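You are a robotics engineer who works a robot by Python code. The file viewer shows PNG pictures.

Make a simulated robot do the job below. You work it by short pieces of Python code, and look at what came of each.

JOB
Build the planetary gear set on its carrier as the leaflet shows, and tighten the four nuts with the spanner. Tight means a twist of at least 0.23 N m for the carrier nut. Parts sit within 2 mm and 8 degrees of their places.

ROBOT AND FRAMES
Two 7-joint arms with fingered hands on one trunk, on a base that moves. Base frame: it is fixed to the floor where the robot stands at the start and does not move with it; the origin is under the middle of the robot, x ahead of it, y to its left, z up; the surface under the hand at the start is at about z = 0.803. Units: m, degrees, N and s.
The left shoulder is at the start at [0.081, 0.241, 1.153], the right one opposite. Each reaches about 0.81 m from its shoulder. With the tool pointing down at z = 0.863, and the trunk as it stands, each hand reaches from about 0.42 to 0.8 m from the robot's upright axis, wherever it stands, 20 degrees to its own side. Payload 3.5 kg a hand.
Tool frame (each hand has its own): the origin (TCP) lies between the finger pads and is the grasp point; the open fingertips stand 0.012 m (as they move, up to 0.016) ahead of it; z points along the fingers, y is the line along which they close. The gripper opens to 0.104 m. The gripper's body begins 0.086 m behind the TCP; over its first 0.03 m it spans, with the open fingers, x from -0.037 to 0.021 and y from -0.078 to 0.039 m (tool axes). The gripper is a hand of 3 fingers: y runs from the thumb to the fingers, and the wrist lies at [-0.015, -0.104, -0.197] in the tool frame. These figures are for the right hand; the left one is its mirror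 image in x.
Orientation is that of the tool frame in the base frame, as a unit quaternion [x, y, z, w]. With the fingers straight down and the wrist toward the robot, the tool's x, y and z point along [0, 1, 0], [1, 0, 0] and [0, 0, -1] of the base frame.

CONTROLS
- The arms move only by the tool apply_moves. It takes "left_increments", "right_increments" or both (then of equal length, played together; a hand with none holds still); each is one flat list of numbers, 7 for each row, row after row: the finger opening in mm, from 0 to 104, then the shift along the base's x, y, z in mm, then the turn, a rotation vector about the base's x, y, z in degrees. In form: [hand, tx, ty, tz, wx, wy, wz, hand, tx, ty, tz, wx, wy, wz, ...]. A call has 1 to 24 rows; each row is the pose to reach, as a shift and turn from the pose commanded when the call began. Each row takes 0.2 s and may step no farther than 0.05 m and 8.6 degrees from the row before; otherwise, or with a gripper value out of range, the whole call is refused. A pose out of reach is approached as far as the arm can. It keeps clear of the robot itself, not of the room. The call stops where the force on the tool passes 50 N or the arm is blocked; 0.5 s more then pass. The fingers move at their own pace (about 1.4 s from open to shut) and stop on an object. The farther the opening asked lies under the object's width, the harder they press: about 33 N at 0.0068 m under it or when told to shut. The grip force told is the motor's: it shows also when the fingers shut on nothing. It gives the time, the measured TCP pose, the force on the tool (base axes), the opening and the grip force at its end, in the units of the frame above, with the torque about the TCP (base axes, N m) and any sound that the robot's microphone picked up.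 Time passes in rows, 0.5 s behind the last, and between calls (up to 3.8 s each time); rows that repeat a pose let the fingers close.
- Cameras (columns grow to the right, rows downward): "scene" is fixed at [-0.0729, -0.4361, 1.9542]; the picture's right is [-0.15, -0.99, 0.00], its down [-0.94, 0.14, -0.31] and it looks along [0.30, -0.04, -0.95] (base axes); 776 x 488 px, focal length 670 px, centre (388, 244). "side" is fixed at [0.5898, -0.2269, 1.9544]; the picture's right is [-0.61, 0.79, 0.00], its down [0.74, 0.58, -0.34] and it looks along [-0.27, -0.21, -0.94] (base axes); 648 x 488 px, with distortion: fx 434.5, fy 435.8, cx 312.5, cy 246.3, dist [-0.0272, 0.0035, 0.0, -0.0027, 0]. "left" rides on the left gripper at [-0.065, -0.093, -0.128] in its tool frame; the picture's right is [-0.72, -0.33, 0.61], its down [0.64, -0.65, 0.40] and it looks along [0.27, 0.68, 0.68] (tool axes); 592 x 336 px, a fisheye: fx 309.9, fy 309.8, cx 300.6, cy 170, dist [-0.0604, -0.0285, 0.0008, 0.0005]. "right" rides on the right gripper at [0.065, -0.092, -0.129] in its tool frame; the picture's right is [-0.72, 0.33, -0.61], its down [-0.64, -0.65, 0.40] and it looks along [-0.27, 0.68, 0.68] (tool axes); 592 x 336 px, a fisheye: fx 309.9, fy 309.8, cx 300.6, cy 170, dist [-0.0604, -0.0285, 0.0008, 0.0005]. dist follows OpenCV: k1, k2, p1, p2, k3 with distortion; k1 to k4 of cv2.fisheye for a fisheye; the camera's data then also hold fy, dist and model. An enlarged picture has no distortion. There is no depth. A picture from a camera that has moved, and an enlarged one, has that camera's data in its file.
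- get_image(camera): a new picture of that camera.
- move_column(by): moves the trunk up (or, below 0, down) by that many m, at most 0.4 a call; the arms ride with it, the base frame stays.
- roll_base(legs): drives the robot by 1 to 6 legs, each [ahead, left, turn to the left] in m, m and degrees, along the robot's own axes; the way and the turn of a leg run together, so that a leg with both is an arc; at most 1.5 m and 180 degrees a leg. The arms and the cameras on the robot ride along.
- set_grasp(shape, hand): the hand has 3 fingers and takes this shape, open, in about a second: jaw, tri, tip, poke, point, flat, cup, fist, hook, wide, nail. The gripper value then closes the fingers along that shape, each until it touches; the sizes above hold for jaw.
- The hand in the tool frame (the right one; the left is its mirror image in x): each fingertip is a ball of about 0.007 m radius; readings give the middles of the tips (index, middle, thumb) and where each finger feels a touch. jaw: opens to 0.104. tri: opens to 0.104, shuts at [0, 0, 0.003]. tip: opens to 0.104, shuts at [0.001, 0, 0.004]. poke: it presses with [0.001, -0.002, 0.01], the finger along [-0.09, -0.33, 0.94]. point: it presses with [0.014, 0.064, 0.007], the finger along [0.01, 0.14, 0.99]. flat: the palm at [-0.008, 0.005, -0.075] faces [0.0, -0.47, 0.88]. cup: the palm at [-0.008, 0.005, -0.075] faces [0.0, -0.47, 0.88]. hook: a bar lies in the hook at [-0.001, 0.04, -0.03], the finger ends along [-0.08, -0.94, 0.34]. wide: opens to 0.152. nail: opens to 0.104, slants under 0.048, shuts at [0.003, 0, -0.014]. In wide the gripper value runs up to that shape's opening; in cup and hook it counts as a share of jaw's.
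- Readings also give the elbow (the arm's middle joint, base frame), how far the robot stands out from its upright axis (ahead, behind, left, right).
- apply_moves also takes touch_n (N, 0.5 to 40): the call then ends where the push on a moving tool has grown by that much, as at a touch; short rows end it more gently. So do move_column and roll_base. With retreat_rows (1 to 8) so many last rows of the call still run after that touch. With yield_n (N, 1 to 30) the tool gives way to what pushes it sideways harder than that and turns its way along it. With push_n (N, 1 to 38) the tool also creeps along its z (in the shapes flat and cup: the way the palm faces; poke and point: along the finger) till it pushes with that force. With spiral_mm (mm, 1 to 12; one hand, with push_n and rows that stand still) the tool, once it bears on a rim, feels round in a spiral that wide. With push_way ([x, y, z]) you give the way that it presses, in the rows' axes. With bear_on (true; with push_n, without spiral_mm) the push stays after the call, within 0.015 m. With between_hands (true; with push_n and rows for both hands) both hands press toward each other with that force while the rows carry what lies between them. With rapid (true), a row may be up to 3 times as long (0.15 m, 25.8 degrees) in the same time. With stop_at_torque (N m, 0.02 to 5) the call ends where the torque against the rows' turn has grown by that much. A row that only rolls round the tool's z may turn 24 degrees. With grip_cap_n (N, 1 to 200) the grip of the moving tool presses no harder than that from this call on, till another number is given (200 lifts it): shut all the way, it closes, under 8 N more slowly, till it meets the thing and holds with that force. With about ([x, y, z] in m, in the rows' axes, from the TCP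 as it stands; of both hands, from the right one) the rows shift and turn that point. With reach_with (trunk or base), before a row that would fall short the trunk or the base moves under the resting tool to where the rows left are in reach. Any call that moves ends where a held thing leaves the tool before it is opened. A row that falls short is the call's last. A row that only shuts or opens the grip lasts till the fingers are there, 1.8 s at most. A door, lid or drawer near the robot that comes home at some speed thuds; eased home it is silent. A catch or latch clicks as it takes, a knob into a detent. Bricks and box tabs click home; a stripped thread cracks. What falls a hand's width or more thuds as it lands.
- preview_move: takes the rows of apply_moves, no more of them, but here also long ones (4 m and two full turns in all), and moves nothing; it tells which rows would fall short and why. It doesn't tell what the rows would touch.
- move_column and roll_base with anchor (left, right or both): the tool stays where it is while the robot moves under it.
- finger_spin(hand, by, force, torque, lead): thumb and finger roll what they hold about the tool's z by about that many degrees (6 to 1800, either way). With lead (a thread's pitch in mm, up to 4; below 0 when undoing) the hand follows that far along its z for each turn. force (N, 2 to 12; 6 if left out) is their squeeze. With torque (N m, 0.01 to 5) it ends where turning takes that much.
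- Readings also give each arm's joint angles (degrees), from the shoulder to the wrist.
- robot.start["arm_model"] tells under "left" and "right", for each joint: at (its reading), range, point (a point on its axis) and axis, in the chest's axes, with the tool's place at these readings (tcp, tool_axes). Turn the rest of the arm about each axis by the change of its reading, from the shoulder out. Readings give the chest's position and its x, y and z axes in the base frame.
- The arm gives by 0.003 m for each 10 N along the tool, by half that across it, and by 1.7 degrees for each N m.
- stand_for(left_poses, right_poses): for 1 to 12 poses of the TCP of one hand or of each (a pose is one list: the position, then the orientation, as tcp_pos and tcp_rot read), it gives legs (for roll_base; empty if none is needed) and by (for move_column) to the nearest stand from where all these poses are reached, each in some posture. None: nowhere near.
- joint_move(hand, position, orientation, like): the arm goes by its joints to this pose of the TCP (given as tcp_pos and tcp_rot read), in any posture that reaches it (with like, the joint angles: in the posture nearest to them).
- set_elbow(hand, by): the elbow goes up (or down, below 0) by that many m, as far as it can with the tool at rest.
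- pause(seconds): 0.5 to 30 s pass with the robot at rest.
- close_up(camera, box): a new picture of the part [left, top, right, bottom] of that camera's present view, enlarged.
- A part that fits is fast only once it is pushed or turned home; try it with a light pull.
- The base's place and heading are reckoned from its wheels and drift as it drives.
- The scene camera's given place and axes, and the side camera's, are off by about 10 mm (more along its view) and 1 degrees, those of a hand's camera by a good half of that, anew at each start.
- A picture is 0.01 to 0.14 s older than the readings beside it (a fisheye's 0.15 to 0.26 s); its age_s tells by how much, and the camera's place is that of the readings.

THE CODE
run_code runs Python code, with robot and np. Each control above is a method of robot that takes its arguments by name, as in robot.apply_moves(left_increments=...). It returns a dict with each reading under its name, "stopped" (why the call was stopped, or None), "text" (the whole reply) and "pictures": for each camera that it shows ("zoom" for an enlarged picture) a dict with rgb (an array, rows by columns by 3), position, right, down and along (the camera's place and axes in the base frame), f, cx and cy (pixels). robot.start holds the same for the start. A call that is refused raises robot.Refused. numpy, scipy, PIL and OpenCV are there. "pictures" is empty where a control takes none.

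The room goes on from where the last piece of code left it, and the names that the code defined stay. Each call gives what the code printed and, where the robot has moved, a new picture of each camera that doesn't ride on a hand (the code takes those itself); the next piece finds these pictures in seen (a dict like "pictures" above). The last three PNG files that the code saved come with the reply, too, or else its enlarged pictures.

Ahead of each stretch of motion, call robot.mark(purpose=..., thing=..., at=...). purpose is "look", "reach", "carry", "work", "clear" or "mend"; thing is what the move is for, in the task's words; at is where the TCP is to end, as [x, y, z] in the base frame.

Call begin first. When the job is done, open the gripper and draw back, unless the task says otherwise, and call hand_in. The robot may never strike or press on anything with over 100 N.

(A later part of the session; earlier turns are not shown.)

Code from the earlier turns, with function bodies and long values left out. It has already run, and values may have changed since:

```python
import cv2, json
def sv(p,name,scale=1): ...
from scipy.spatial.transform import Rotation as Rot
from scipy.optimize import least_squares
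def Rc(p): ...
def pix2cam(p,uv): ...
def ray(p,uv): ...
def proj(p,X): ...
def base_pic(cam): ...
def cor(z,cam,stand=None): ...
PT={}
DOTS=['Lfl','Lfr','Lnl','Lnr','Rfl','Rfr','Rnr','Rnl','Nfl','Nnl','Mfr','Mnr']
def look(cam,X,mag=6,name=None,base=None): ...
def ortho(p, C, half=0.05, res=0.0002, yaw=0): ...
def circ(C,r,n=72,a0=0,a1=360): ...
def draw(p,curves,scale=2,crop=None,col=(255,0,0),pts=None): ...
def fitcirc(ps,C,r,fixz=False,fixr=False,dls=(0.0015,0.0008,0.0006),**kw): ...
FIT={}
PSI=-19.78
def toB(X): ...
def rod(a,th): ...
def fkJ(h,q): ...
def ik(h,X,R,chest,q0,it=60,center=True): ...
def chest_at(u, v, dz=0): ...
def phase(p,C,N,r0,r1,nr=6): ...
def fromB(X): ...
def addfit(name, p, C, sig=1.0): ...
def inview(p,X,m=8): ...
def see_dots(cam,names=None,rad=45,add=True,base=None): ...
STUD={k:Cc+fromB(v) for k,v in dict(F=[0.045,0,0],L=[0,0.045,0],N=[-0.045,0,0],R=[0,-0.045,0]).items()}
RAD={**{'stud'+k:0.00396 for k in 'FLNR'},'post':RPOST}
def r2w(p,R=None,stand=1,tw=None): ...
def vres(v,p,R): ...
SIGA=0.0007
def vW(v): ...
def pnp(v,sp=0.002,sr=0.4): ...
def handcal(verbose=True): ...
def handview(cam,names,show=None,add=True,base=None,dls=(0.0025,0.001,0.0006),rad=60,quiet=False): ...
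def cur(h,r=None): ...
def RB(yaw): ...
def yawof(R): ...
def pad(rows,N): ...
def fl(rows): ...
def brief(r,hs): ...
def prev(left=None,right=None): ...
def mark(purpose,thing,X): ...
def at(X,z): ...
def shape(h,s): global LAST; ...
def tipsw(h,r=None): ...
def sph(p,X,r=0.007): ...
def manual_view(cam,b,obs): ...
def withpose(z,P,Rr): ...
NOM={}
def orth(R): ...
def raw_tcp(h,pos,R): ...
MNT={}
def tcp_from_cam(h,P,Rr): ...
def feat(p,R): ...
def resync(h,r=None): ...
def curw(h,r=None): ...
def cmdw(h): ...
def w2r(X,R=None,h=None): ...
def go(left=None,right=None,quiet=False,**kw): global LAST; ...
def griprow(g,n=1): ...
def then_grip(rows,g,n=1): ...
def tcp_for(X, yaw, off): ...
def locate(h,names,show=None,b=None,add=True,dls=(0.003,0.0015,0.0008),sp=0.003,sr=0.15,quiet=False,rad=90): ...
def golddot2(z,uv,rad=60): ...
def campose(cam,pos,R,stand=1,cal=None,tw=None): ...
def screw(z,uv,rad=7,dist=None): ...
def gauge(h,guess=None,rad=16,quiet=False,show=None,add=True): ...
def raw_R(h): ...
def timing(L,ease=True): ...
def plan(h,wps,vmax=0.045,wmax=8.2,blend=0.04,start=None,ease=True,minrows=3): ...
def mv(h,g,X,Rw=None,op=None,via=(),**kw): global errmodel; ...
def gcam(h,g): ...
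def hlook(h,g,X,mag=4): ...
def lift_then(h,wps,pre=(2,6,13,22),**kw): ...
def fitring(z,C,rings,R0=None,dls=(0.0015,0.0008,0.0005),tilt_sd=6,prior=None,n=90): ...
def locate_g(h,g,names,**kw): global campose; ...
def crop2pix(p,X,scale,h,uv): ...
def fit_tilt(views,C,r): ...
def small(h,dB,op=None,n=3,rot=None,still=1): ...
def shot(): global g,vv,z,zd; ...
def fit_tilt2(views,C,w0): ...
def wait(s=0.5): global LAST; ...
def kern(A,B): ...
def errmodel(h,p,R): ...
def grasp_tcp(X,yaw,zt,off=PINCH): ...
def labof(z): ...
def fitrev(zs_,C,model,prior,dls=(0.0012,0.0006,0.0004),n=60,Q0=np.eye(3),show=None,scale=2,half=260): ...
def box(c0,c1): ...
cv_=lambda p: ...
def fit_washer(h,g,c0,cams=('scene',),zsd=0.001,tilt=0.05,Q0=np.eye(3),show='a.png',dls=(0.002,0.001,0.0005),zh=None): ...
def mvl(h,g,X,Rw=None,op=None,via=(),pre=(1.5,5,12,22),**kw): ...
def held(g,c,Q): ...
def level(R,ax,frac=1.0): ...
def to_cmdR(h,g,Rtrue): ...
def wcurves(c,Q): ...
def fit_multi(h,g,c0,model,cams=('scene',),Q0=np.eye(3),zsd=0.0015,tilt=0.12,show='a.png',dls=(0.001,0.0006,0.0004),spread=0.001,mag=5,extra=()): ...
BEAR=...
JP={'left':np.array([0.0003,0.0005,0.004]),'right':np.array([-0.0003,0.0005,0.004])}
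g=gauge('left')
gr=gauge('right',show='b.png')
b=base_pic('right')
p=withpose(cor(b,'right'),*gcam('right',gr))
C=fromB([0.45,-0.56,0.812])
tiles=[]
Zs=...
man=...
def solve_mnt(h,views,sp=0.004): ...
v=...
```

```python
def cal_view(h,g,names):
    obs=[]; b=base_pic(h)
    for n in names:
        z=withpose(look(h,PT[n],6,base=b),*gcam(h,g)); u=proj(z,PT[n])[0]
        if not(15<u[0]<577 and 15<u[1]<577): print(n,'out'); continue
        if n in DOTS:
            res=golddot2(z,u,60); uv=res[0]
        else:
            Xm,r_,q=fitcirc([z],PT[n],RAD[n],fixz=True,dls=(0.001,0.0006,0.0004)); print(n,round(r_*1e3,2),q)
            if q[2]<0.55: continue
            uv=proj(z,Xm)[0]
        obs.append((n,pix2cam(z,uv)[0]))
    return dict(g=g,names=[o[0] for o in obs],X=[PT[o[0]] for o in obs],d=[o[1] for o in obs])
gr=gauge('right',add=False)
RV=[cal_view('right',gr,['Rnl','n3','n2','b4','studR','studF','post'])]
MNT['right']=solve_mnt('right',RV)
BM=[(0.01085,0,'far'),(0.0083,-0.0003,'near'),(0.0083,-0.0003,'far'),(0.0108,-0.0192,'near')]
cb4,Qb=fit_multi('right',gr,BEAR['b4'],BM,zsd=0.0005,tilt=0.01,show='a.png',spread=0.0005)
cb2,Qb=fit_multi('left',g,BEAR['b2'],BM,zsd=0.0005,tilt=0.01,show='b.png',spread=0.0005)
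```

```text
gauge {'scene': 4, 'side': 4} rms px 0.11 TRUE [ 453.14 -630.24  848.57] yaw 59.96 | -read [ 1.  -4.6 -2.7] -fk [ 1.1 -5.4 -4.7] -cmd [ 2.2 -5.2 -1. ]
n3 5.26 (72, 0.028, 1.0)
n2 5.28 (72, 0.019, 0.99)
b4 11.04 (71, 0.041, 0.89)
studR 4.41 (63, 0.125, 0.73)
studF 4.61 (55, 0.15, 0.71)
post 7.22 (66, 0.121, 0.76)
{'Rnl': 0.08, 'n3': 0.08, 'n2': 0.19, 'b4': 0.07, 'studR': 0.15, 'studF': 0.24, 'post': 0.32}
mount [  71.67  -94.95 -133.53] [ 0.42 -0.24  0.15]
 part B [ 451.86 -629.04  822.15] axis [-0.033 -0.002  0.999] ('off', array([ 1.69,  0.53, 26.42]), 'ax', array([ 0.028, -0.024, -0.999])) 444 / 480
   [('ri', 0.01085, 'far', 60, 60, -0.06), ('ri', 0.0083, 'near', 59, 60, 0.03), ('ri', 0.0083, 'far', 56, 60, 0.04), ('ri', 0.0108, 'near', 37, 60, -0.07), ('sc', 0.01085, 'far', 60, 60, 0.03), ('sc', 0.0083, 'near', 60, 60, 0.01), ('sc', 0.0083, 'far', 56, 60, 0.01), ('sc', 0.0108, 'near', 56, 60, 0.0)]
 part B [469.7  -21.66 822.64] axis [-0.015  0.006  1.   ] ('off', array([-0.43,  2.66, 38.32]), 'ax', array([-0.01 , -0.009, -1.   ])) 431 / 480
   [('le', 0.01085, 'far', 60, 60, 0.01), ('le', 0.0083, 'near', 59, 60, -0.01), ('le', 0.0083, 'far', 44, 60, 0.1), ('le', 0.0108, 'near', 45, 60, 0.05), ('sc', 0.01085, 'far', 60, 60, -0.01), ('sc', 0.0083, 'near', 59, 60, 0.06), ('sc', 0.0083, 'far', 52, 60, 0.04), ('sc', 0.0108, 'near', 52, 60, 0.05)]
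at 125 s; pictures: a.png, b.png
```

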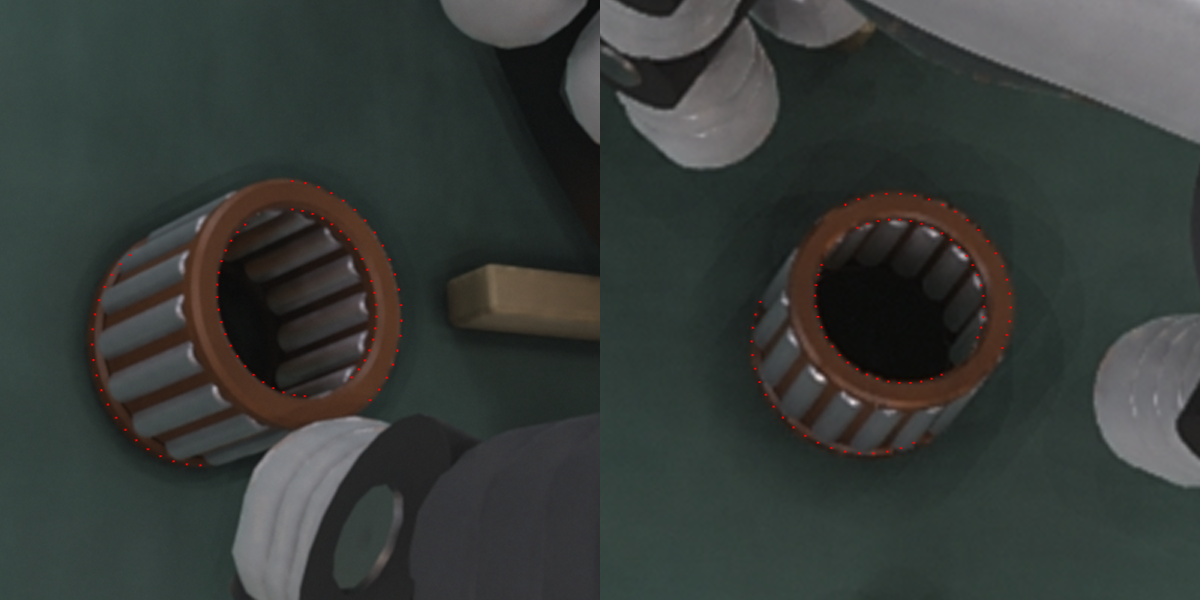

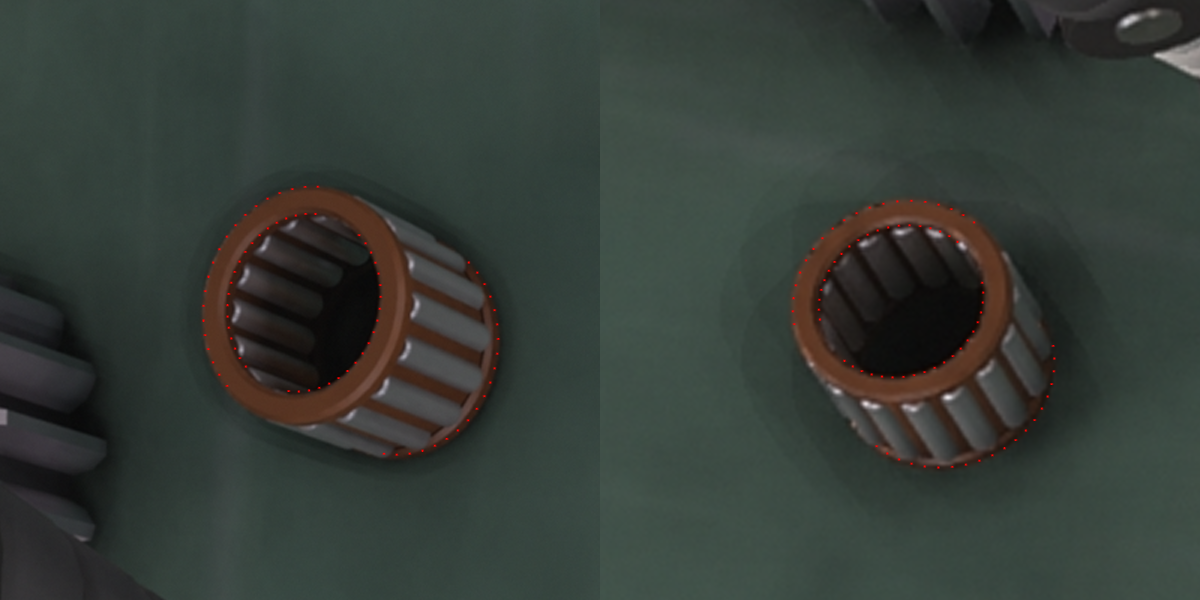

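```python
BM=[(0.01085,0,'far'),(0.0083,-0.0003,'near'),(0.0083,-0.0003,'far'),(0.0108,-0.0186,'near')]
BEAR['b4']=cb4; BEAR['b2']=cb2
Tl=grasp_tcp(cb2,-60,0.820,JP['left']); Tr=grasp_tcp(cb4,60,0.820,JP['right'])
el=toB(Tl-g['tcp'])*1e3; er=toB(Tr-gr['tcp'])*1e3; print(el,er)
el+=[-0.6,0.8,-0.3]; er+=[0.6,-0.3,1.5]
fr=[0.15,0.4,0.65,0.85,0.96,1,1]
rl=np.array([[o,*fromB([el[0]*min(1,2*f),el[1]*min(1,2*f),el[2]*f]),0,0,0] for f,o in zip(fr,[36]*7)])
rr=np.array([[36,*fromB([er[0]*min(1,2*f),er[1]*min(1,2*f),er[2]*f]),0,0,0] for f in fr]); rr[:,0]=38
mark('reach','needle bearing',Tl)
r=go(left=rl,right=rr)
g=gauge('left'); gr=gauge('right')
print(np.round(g['Rt'].T@(cb2-g['tcp'])*1e3,2),r['left_fingertips']); print(np.round(gr['Rt'].T@(cb4-gr['tcp'])*1e3,2),r['right_fingertips'])
```

```text
[  0.5302  -2.3641 -40.9431] [ -1.7873   0.9128 -28.5723]
  read-cmd [-0.5  0.9 -1.1]
  read-cmd [ 0.4 -0.6 -0.4]
left t=126.7 B=[468.8 -21.9 819.4] yaw=-59.7 tilt=[-0.3 -0.1] F=[0.1 0.8 0.3] T=[ 0.02  0.01 -0.01] open=35.6 gf=0.0 q=[55.5, 73.0, -61.2, 98.5, 104.1, -50.3, -49.7]
right t=126.7 B=[ 451.1 -630.   818.4] yaw=60.2 tilt=[-0.2 -0.1] F=[-2.1 -1.2  0.5] T=[ 0.02 -0.06  0.03] open=38.1 gf=0.1 q=[-55.6, 117.2, 31.0, 112.9, 113.2, -17.7, -36.9]
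  > right_touch: [-, [-0.0159, 0.0486, -0.011], -]
  > left joints allow a turn about the tool's z of: [150.0, -180.0]
  > right joints allow a turn about the tool's z of: [0.0, -90.0]
 gauge {'scene': 4, 'side': 4} rms px 0.14 TRUE [468.33 -21.29 819.94] yaw -59.82 | -read [ 1.7 -4.3 -3.3] -fk [ 2.2 -5.1 -4.6] -cmd [ 1.2 -3.4 -4.4]
 gauge {'scene': 4, 'side': 4} rms px 0.12 TRUE [ 451.58 -630.42  819.38] yaw 60.13 | -read [ 1.5 -5.4 -2.7] -fk [ 1.4 -5.7 -4.8] -cmd [ 1.9 -6.  -3.1]
[ 1.01  1.02 -2.7 ] [[-0.0064, 0.0256, 0.0045], [0.0114, 0.0244, 0.0049], [0.0003, -0.0264, 0.003]]
[ 0.44  1.34 -2.78] [[0.0059, 0.0259, 0.0038], [-0.0118, 0.0267, 0.0038], [-0.0003, -0.0267, 0.0028]]
at 127 s; pictures: scene, side, 713_zoom.png, 714_zoom.png, 715_zoom.png
```

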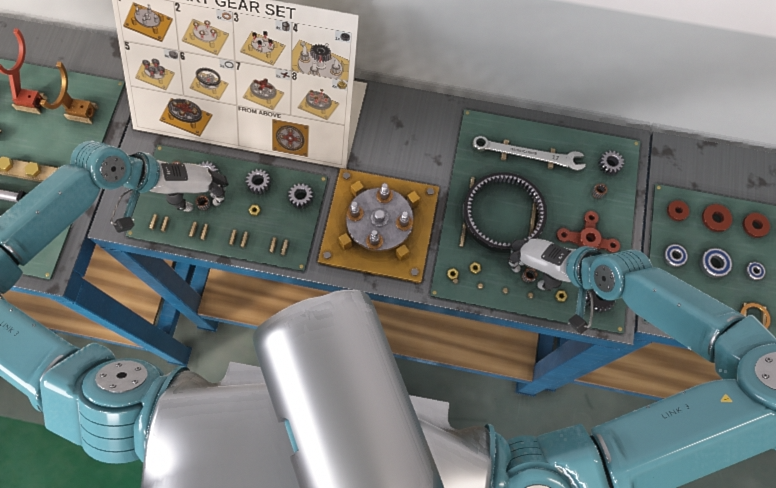

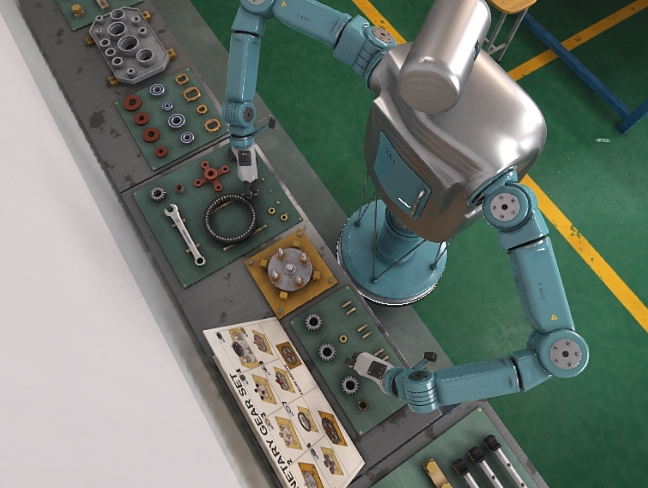

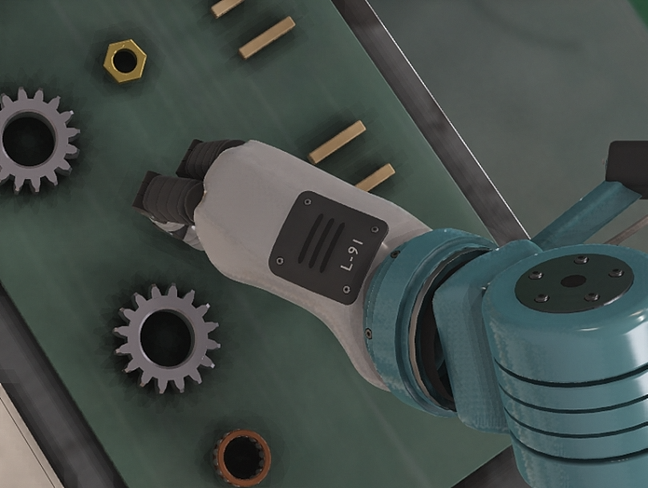

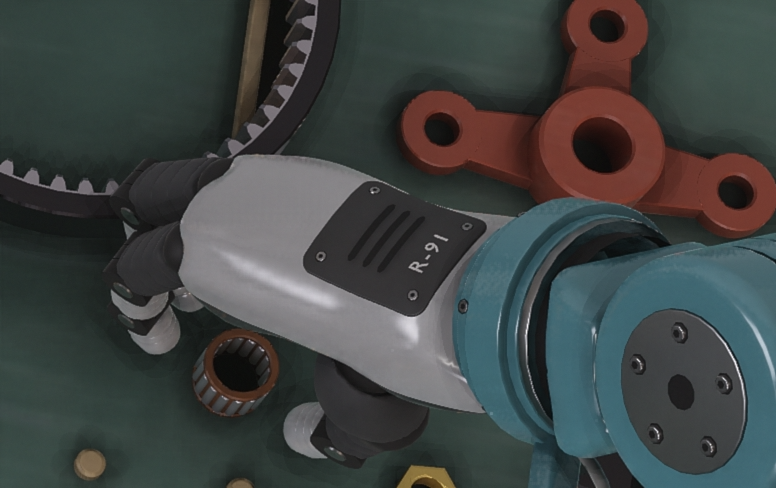

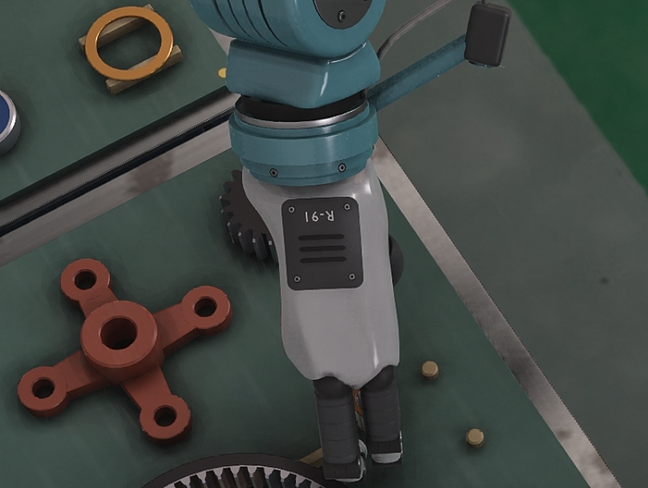

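```python
C=FIT['ring']
zs=look('scene',C,4); zd=look('side',C,4)
cr,rr_,q=fitcirc([zs,zd],C,0.0686,dls=(0.004,0.002,0.001)); print(toB(cr)*1e3,rr_,q)
sv(np.hstack([draw(zs,[circ(C,0.0686,90),circ(C,0.0755,90)],1.5,(C,330)),draw(zd,[circ(C,0.0686,90),circ(C,0.0755,90)],2,(C,330))]),'a.png')
zh=hlook('right',gr,cb4+fromB([0.01,0.02,0]),2.5); sv(zh,'b.png',1.6)
```

```text
[ 559.8783 -567.191   831.7435] 0.0686188673219462 (144, 0.092, 0.81)
at 127 s; pictures: a.png, b.png
```

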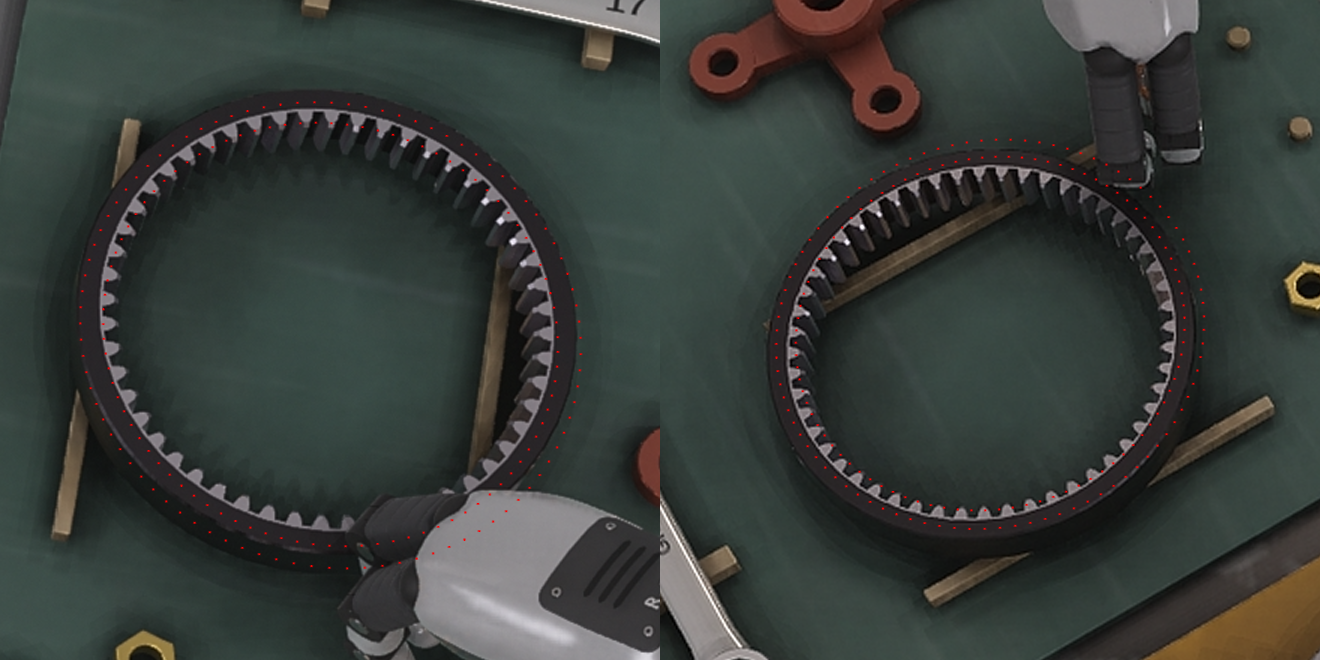

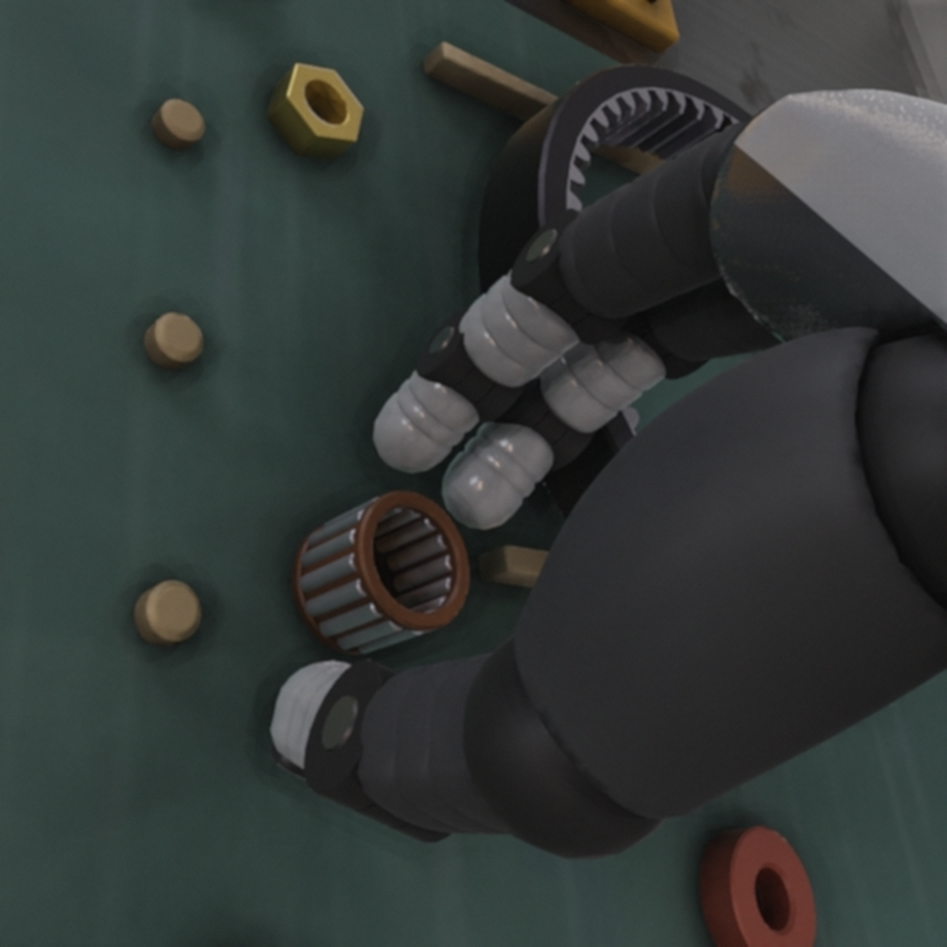

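```python
def ontool(z,g,uv,x):
    o,d=ray(z,uv); o=g['Rt'].T@(o-g['tcp']); d=g['Rt'].T@d; return (o+d*(x-o[0])/d[0])*1e3
for n,uv,x in [('DIP',(440,340),0.0135),('PIP',(541,245),0.0145),('thumbIP',(340,720),0.009),('itip',(412,432),0.0059),('mtip',(482,488),-0.0118)]:
    print(n,np.round(ontool(zh,gr,np.array(uv)/1.6,x),1))
mark('reach','needle bearing',g['tcp'])
dl=g['Rt']@np.array([0.6,0.2,0]); dr=gr['Rt']@np.array([0.6,0.5,-0.3])
r=go(left=np.array([[30,*dl,0,0,0],[0,*dl,0,0,0],[0,*dl,0,0,0]]),right=np.array([[30,*dr,0,0,0],[0,*dr,0,0,0],[0,*dr,0,0,0]]),grip_cap_n=5)
g=gauge('left'); gr=gauge('right')
cb2,Qb2=fit_multi('left',g,cb2,BM,zsd=0.001,tilt=0.03,show='a.png',spread=0.0008)
cb4,Qb4=fit_multi('right',gr,cb4,BM,zsd=0.001,tilt=0.03,show='b.png',spread=0.0008)
print(r['left_fingertips'],r['right_fingertips'])
```

```text
DIP [13.5 38.4 -6.2]
PIP [ 14.5  47.2 -29.6]
thumbIP [  9.  -35.  -15.9]
itip [ 5.9 27.9  5.2]
mtip [-11.8  29.    5.6]
  read-cmd [-0.5  1.3 -0.4]
  read-cmd [ 3.2 -0.7  0.1]
left t=128.8 B=[469.4 -21.3 820.1] yaw=-59.7 tilt=[-0.3 -0.1] F=[ 0.   0.  -0.4] T=[-0.01  0.01 -0.01] open=17.6 gf=5.2 q=[55.6, 72.9, -61.1, 98.4, 104.1, -50.4, -49.8]
right t=128.8 B=[ 453.8 -629.6  819.2] yaw=60.1 tilt=[-0.3  0.1] F=[0.2 0.2 0.1] T=[-0.04 -0.03 -0.02] open=17.4 gf=3.2 q=[-55.6, 117.4, 31.0, 112.8, 113.2, -17.7, -36.7]
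  > left_touch: [[-0.0042, 0.011, 0.0036], [0.0073, 0.0108, 0.0041], [-0.0001, -0.0105, 0.0035]]
  > right_touch: [[0.005, 0.011, 0.0049], -, [0.0021, -0.0122, 0.0027]]
  > left joints allow a turn about the tool's z of: [150.0, -180.0]
  > right joints allow a turn about the tool's z of: [0.0, -90.0]
 gauge {'scene': 4, 'side': 4} rms px 0.12 TRUE [469.4  -21.15 820.07] yaw -59.85 | -read [ 2.2 -4.7 -3.8] -fk [ 2.  -4.9 -5.2] -cmd [ 1.7 -3.4 -4.3]
 gauge {'scene': 4, 'side': 4} rms px 0.05 TRUE [ 452.13 -630.24  819.34] yaw 60.03 | -read [-0.5 -5.9 -3.6] -fk [ 1.2 -5.8 -4.8] -cmd [ 2.7 -6.5 -3.4]
 part B [471.9  -22.32 820.33] axis [-0.007 -0.038  0.999] ('off', array([ 1.58,  2.27, -0.25]), 'ax', array([-0.025,  0.033, -0.999])) 377 / 479
   [('le', 0.01085, 'far', 43, 59, -0.02), ('le', 0.0083, 'near', 29, 60, -0.0), ('le', 0.0083, 'far', 35, 60, 0.03), ('le', 0.0108, 'near', 44, 60, -0.07), ('sc', 0.01085, 'far', 59, 60, -0.0), ('sc', 0.0083, 'near', 59, 60, 0.03), ('sc', 0.0083, 'far', 52, 60, 0.05), ('sc', 0.0108, 'near', 56, 60, 0.04)]
 part B [ 452.64 -627.99  821.1 ] axis [-0.012  0.041  0.999] ('off', array([ 0.68,  2.19, -1.77]), 'ax', array([ 0.031,  0.026, -0.999])) 297 / 440
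   [('ri', 0.01085, 'far', 40, 60, -0.02), ('ri', 0.0083, 'near', 43, 60, 0.06), ('ri', 0.0083, 'far', 27, 60, 0.16), ('ri', 0.0108, 'near', 39, 60, 0.01), ('sc', 0.01085, 'far', 38, 52, -0.02), ('sc', 0.0083, 'near', 18, 28, 0.1), ('sc', 0.0083, 'far', 49, 60, 0.0), ('sc', 0.0108, 'near', 43, 60, 0.04)]
[[-0.0055, 0.0157, 0.004], [0.0113, 0.0148, 0.003], [-0.0005, -0.0159, 0.0028]] [[0.0057, 0.0162, 0.004], [-0.0113, 0.0108, 0.004], [-0.0004, -0.0182, 0.0027]]
at 129 s; pictures: scene, side, a.png, b.png
```

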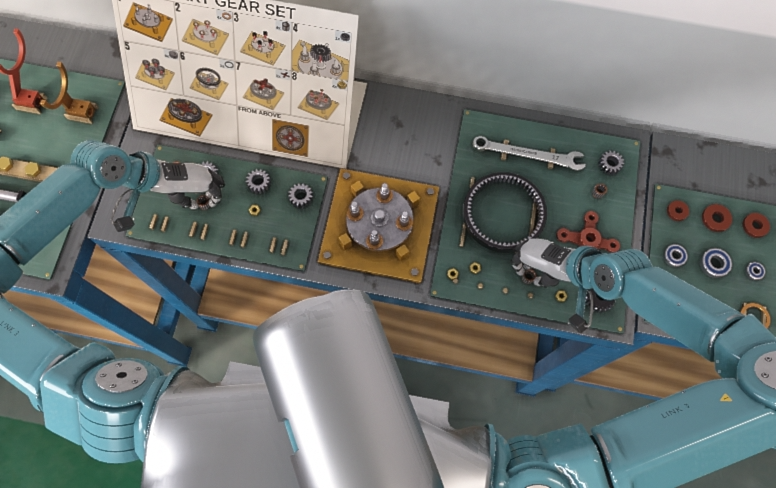

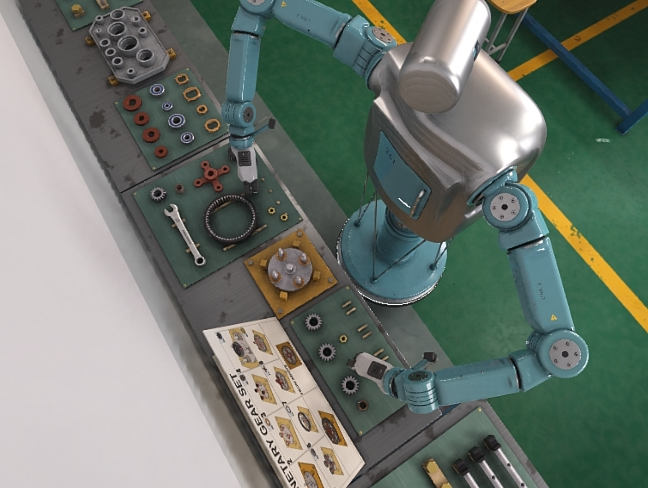

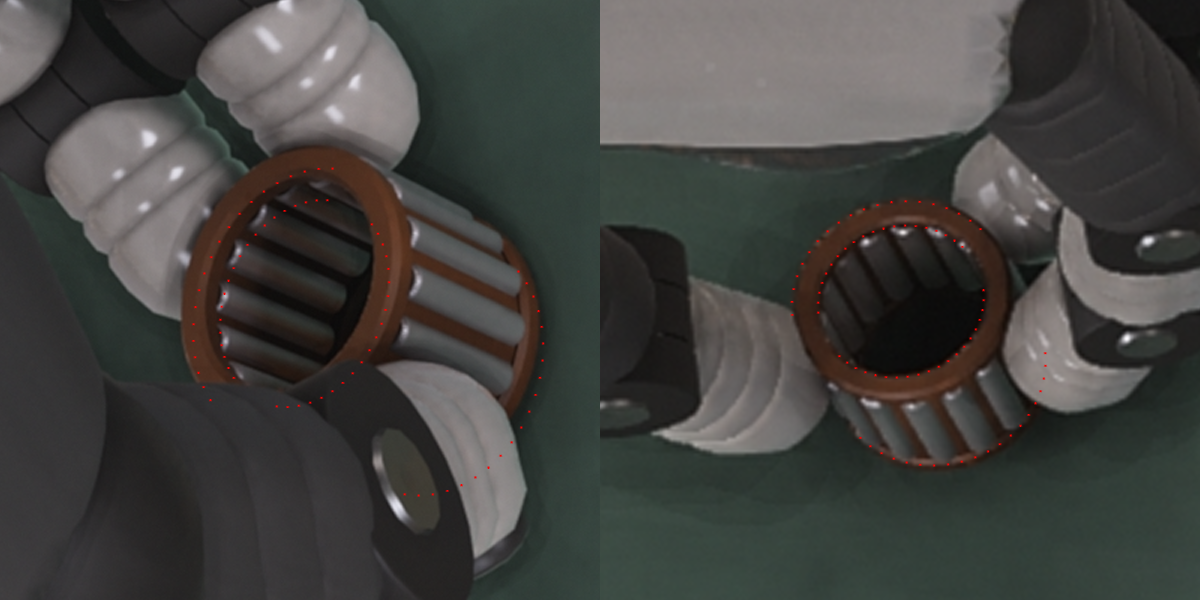

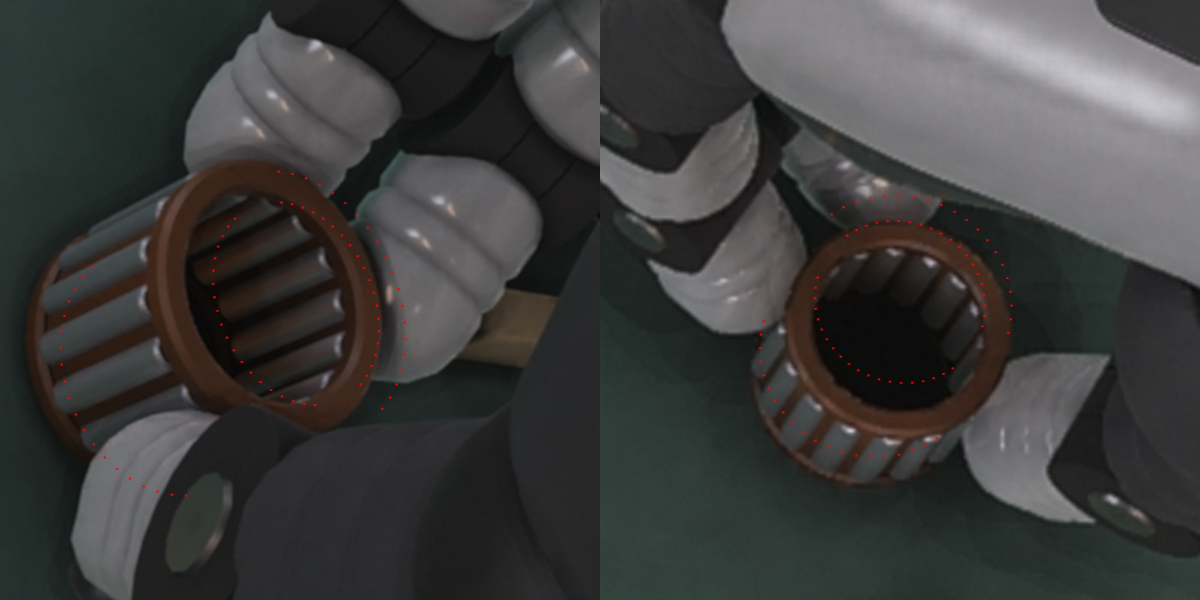

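```python
def score_model(vs,c,Q,model,n=40):
    """sum of edge strength across the model circles"""
    s=0
    for z in vs:
        if 'gm' not in z:
            L=cv2.GaussianBlur(cv2.cvtColor(z['rgb'],cv2.COLOR_RGB2LAB).astype(np.float32),(0,0),1.5)*np.float32([1,2,2])
            z['gx']=cv2.Sobel(L,-1,1,0); z['gy']=cv2.Sobel(L,-1,0,1); z['gm']=1
        pc=Q.T@(np.array(z['position'])-c); a=np.degrees(np.arctan2(pc[1],pc[0]))
        for m in model:
            if len(m)>3 and z['cam'] not in m[3]: continue
            a0,a1=(0,360) if m[2]=='all' else ((a-75,a+75) if m[2]=='near' else (a+105,a+255))
            uv=proj(z,circ([0,0,m[1]],m[0],n,a0,a1)@Q.T+c); t=np.gradient(uv,axis=0); t/=np.linalg.norm(t,axis=1)[:,None]
            H,W=z['rgb'].shape[:2]; i=np.clip(np.round(uv).astype(int),0,[W-1,H-1])
            e=np.linalg.norm(z['gx'][i[:,1],i[:,0]]*t[:,1:2]-z['gy'][i[:,1],i[:,0]]*t[:,0:1],axis=1)
            e2=np.linalg.norm(z['gx'][i[:,1],i[:,0]]*t[:,0:1]+z['gy'][i[:,1],i[:,0]]*t[:,1:2],axis=1)
            s+=np.mean(np.minimum(np.maximum(e-1.5*e2,0),40))
    return s
from scipy.optimize import differential_evolution
def fit_part(h,g,c0,model,cams=('scene',),Q0=np.eye(3),rng=(0.004,0.004,0.003,0.12),show='a.png',mag=5,dls=(0.0005,0.0004),tilt=0.1,half=300,scale=1.5,quiet=False):
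    vs=([hlook(h,g,c0,mag)] if h else [])+[look(cm,c0) for cm in cams]
    fr=lambda x:Rot.from_rotvec([x[3],x[4],0]).as_matrix()@Q0
    bd=[(-rng[0],rng[0]),(-rng[1],rng[1]),(-rng[2],rng[2]),(-rng[3],rng[3]),(-rng[3],rng[3])]
    s=differential_evolution(lambda x:-score_model(vs,c0+x[:3],fr(x),model,24),bd,popsize=12,maxiter=45,seed=1,polish=False,tol=1e-3,x0=np.zeros(5))
    c=c0+s.x[:3]; Q=fr(s.x); cc=c.copy()
    c,Q,q=fitrev(vs,c,model,lambda y:np.r_[(y[:3]-cc)/0.002,y[3:]/tilt],dls=dls,Q0=Q,show=show,half=half,scale=scale)
    print(' part B',np.round(toB(c)*1e3,2),'axis',np.round(toB(Q[:,2]),3),*(('off',np.round(g['Rt'].T@(c-g['tcp'])*1e3,2),'ax',np.round(g['Rt'].T@Q[:,2],3)) if g else ()),sum(x[3] for x in q),'/',sum(x[4] for x in q))
    if not quiet: print('  ',q)
    return c,Q
import time; t=time.time()
cb2,Qb2=fit_part('left',g,BEAR['b2'],BM,show='a.png')
cb4,Qb4=fit_part('right',gr,BEAR['b4'],BM,show='b.png'); print(time.time()-t)
```

```text
part B [471.13 -23.36 823.16] axis [ 0.011 -0.035  0.999] off [ 0.39  2.79 -3.08] ax [-0.008  0.04  -0.999] 401 / 479
   [('le', 0.01085, 'far', 52, 60, -0.01), ('le', 0.0083, 'near', 56, 60, -0.0), ('le', 0.0083, 'far', 48, 59, 0.07), ('le', 0.0108, 'near', 23, 60, 0.04), ('sc', 0.01085, 'far', 59, 60, -0.01), ('sc', 0.0083, 'near', 58, 60, 0.05), ('sc', 0.0083, 'far', 47, 60, 0.0), ('sc', 0.0108, 'near', 58, 60, -0.0)]
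 part B [ 449.46 -627.98  821.87] axis [-0.024 -0.004  1.   ] off [ 3.44  0.61 -2.54] ax [ 0.019 -0.019 -1.   ] 447 / 480
   [('ri', 0.01085, 'far', 58, 60, -0.07), ('ri', 0.0083, 'near', 58, 60, 0.04), ('ri', 0.0083, 'far', 57, 60, 0.04), ('ri', 0.0108, 'near', 51, 60, -0.06), ('sc', 0.01085, 'far', 55, 60, 0.06), ('sc', 0.0083, 'near', 60, 60, 0.03), ('sc', 0.0083, 'far', 55, 60, 0.02), ('sc', 0.0108, 'near', 53, 60, 0.01)]
7.147581577301025
at 129 s; pictures: a.png, b.png
```

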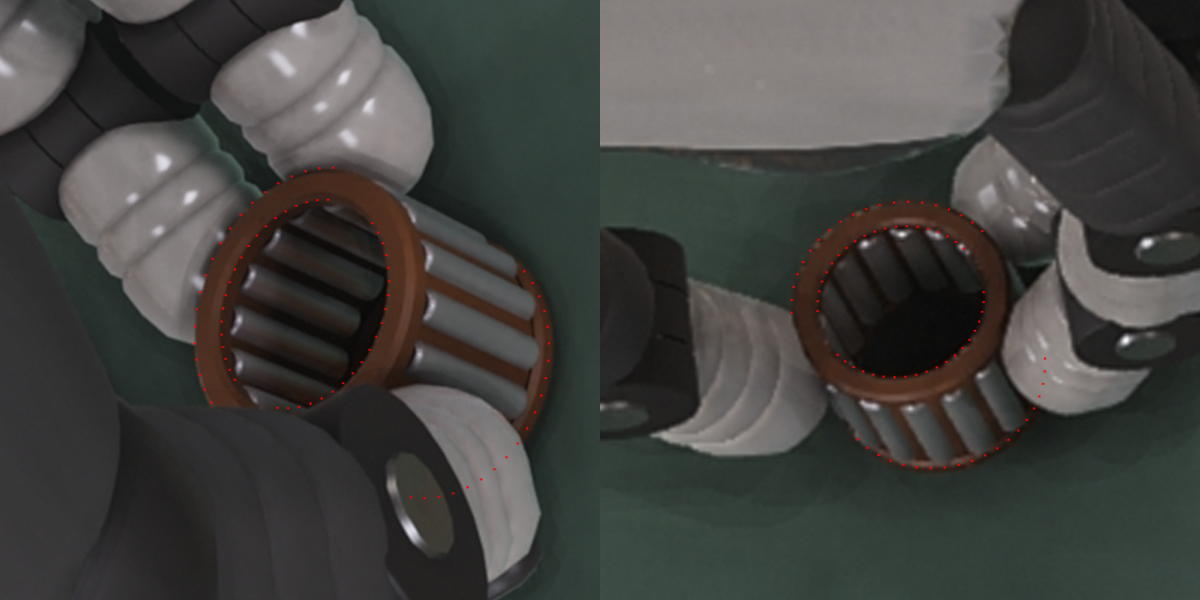

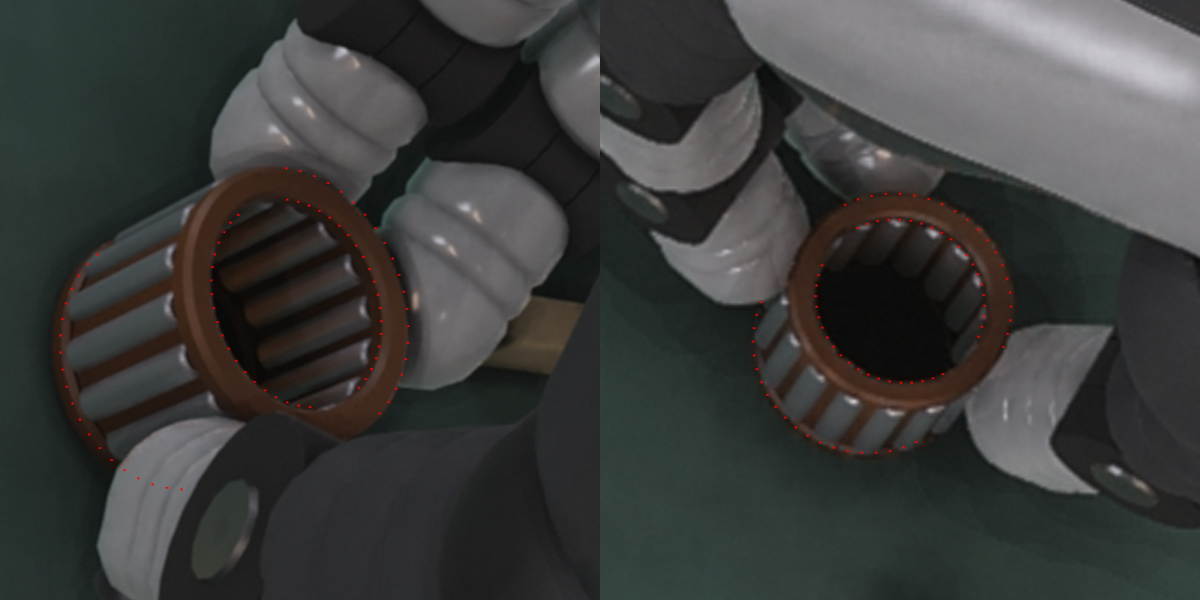

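```python
BM=[(0.01085,0,'far'),(0.0083,-0.0003,'near'),(0.0083,-0.0003,'far'),(0.0108,-0.0196,'near',('left','right')),(0.0108,-0.0188,'near',('scene','side'))]
cb2,Qb2=fit_part('left',g,cb2,BM,show=None,quiet=True)
OFF,AX=held(g,cb2,Qb2); Rl=level(RB(-60),AX); S=STUD['F']
T1=tcp_for(at(S,0.905),Rl,OFF)
rl=lift_then('left',[(at(g['tcp'],0.895),None,0,0.04),(at(T1,0.913),Rl,0,0.015),(T1,Rl,0)],pre=(1.5,5,11,20),vmax=0.04)
rr=np.array([[0,0,0,z,0,0,0] for z in (0.7,1.5,2.5,3.7,5,6)])
prev(left=rl,right=rr); mark('carry','needle bearing',T1)
r=go(left=np.vstack([rl,rl[-1:]]),right=rr)
g=gauge('left'); gr=gauge('right')
c1,Q=fit_part('left',g,g['tcp']+g['Rt']@OFF,BM,show='a.png',quiet=True)
cb4,Qb4=fit_part('right',gr,cb4+[0,0,0.006],BM,show='b.png',quiet=True)
print(r['left_fingertips'],r['right_fingertips'])
```

```text
part B [471.06 -23.37 823.24] axis [-0.003 -0.029  1.   ] off [ 0.33  2.76 -3.16] ax [-0.017  0.027 -0.999] 420 / 480
17 rows: every row is in reach
left fingertips at the last pose, as now bent (base frame): [[0.389, -0.52, 0.902], [0.406, -0.516, 0.901], [0.39, -0.487, 0.901]]
right fingertips at the last pose, as now bent (base frame): [[0.221, -0.725, 0.825], [0.228, -0.741, 0.826], [0.199, -0.751, 0.826]]
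  read-cmd [-0.7  0.8 -0.1]
  read-cmd [0.5 0.3 0.2]
left t=132.6 B=[ 540.2 -344.4  901.6] yaw=-60.2 tilt=[-2.   0.1] F=[-0.3 -0.1  1.4] T=[-0.01  0.02 -0.02] open=17.4 gf=4.5 q=[78.6, 26.6, -70.7, 93.8, 71.5, -61.3, 1.5]
right t=132.6 B=[ 450.9 -628.8  825.1] yaw=60.1 tilt=[-0.3  0.1] F=[-0.9 -0.5 -0.1] T=[-0.01 -0.05  0.01] open=15.4 gf=5.0 q=[-53.9, 117.1, 30.3, 113.7, 112.6, -18.3, -35.7]
  > left_touch: [[-0.0026, 0.0106, 0.0041], [0.0083, 0.011, 0.0039], [0.0013, -0.0105, 0.0029]]
  > right_touch: [[0.0046, 0.0103, 0.0046], [-0.0064, 0.007, 0.0032], [0.0025, -0.011, 0.0027]]
  > left joints allow a turn about the tool's z of: [80.0, -170.0]
  > right joints allow a turn about the tool's z of: [0.0, -100.0]
 gauge {'scene': 4, 'side': 4} rms px 0.24 TRUE [ 541.22 -344.53  901.98] yaw -60.19 | -read [ 2.3 -4.4 -3.3] -fk [ 1.1 -4.8 -5.2] -cmd [ 1.7 -3.7 -3.4]
 gauge {'scene': 4, 'side': 4} rms px 0.11 TRUE [ 451.13 -629.58  825.15] yaw 60.08 | -read [ 1.2 -6.2 -3.9] -fk [ 1.5 -5.8 -4.6] -cmd [ 1.7 -5.9 -3.6]
 part B [ 543.05 -346.11  905.06] axis [-0.032  0.023  0.999] off [ 0.75  2.37 -3.02] ax [-0.034 -0.006 -0.999] 375 / 480
 part B [ 448.26 -626.77  827.62] axis [-0.014  0.018  1.   ] off [ 3.89  0.99 -2.48] ax [ 0.021  0.005 -1.   ] 449 / 480
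[[-0.0055, 0.0157, 0.004], [0.0113, 0.0148, 0.003], [-0.0005, -0.0159, 0.0028]] [[0.0057, 0.0162, 0.004], [-0.0113, 0.0108, 0.004], [-0.0003, -0.0174, 0.0023]]
at 133 s; pictures: scene, side, a.png, b.png
```

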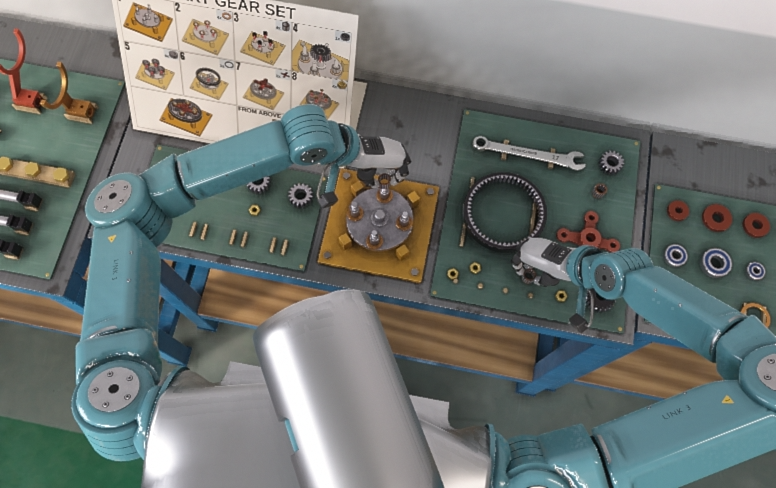

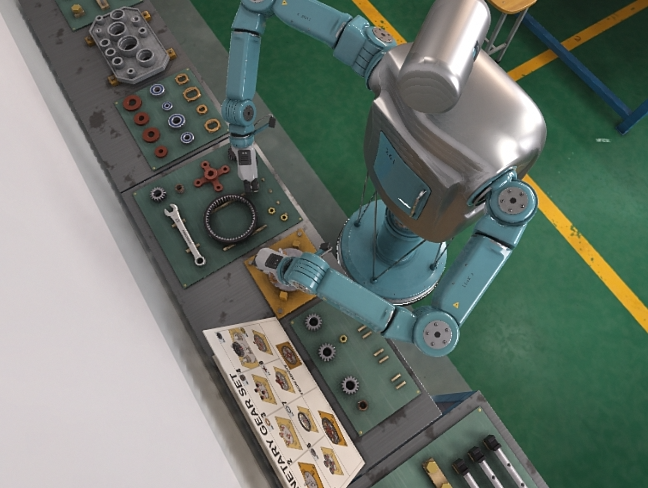

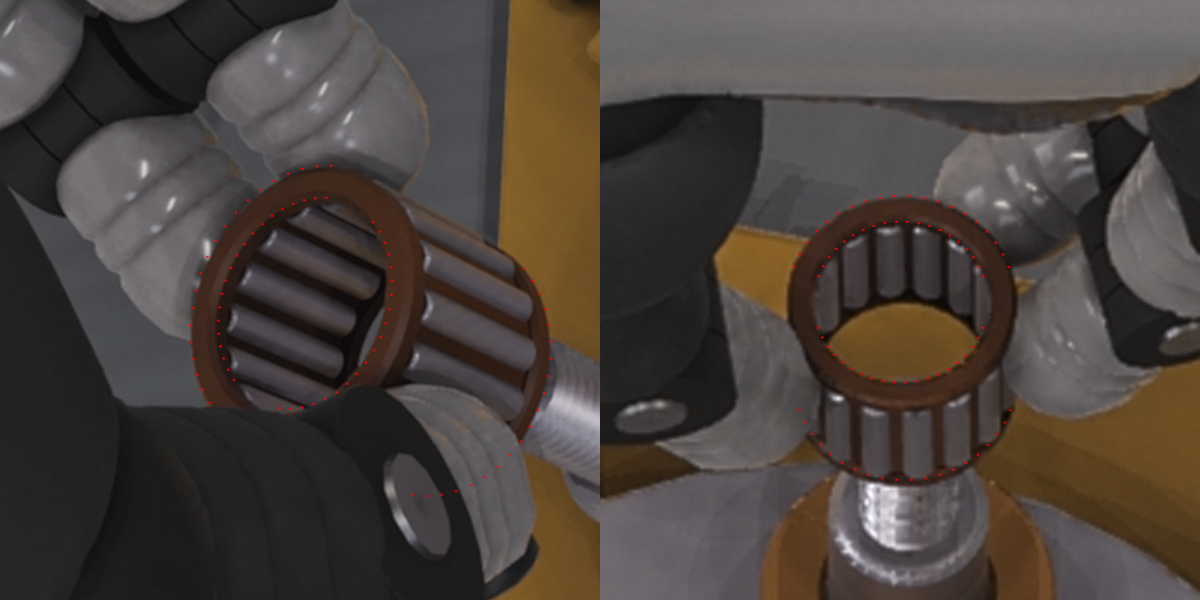

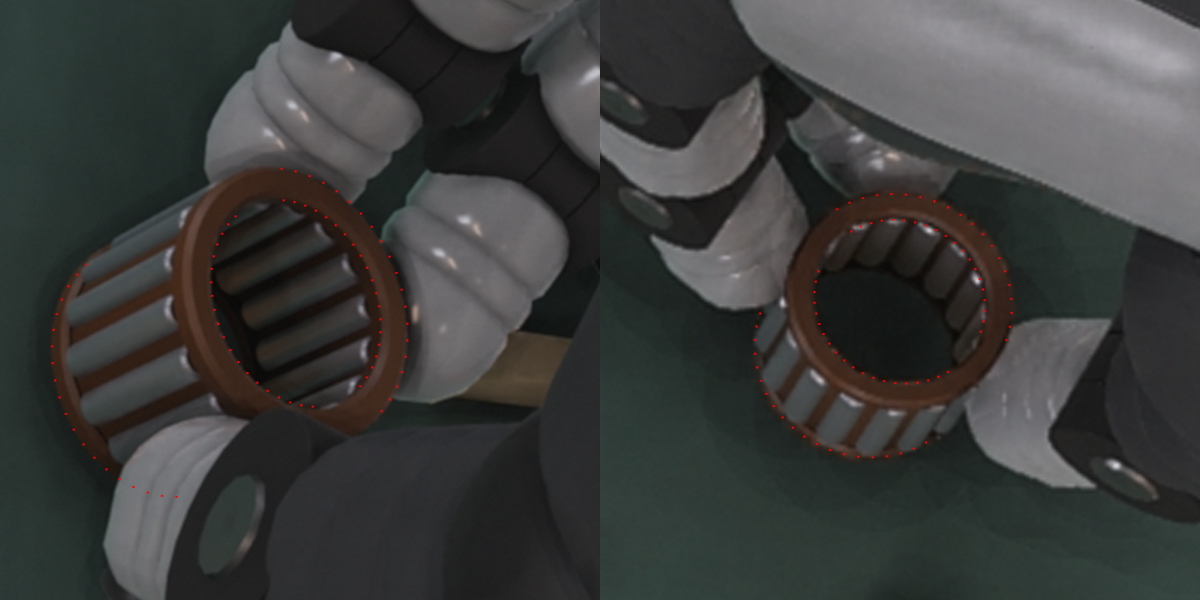

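```python
OFF,AX=held(g,c1,Q); AX=np.array([-0.026,0.002,-1]); AX/=np.linalg.norm(AX); Rl=level(g['Rt'],AX); Rc_=to_cmdR('left',g,Rl)
T1=tcp_for(at(S,0.899),Rl,OFF); T2=tcp_for(at(S,0.880),Rl,OFF)
rows=mv('left',g,T2,Rc_,via=[(T1,Rc_,None,0.003)],vmax=0.008); print(np.round(rows,1))
mark('carry','needle bearing',T2)
r=go(left=np.vstack([rows,rows[-1:]]))
g=gauge('left'); c0=g['tcp']+g['Rt']@OFF; print(toB(c0)*1e3)
c1,Q=fit_part('left',g,c0,BM,rng=(0.0015,0.0015,0.0015,0.05),quiet=True)
```

```text
[[  0.   -0.5  -0.5  -3.3   0.8   0.4  -0. ]
 [  0.   -1.   -0.9  -9.9   1.5   0.7  -0. ]
 [  0.   -1.   -0.9 -17.4   1.5   0.7  -0. ]
 [  0.   -1.   -0.9 -22.2   1.5   0.7  -0. ]
 [  0.   -1.   -0.9 -24.4   1.5   0.7  -0. ]
 [  0.   -1.   -0.9 -25.    1.5   0.7  -0. ]]
  read-cmd [ 2.1  1.  -1.2]
left t=134.3 B=[ 542.4 -345.5  875.5] yaw=-60.2 tilt=[-1.   0.7] F=[-0.2 -0.1 -0.7] T=[-0.02 -0.02  0.03] open=17.3 gf=5.0 q=[76.7, 25.5, -72.0, 91.6, 70.1, -60.2, 0.4]
  > left_touch: [[-0.0036, 0.0112, 0.0045], [0.0075, 0.0108, 0.0041], [0.0012, -0.0102, 0.0023]]
  > right_touch: [[0.005, 0.0114, 0.0039], -, [0.0019, -0.0124, 0.0024]]
  > left joints allow a turn about the tool's z of: [80.0, -160.0]
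 gauge {'scene': 4, 'side': 4} rms px 0.16 TRUE [ 541.3  -344.65  876.14] yaw -60.18 | -read [ 0.2 -3.5 -3.2] -fk [ 1.2 -4.2 -5.2] -cmd [ 2.3 -2.6 -4.3]
[ 543.1697 -346.2871  879.1623]
 part B [ 543.5  -346.47  878.65] axis [ 0.001 -0.015  1.   ] off [ 0.96  2.69 -2.51] ax [-0.028  0.019 -0.999] 416 / 480
at 134 s; pictures: scene, side, a.png
```

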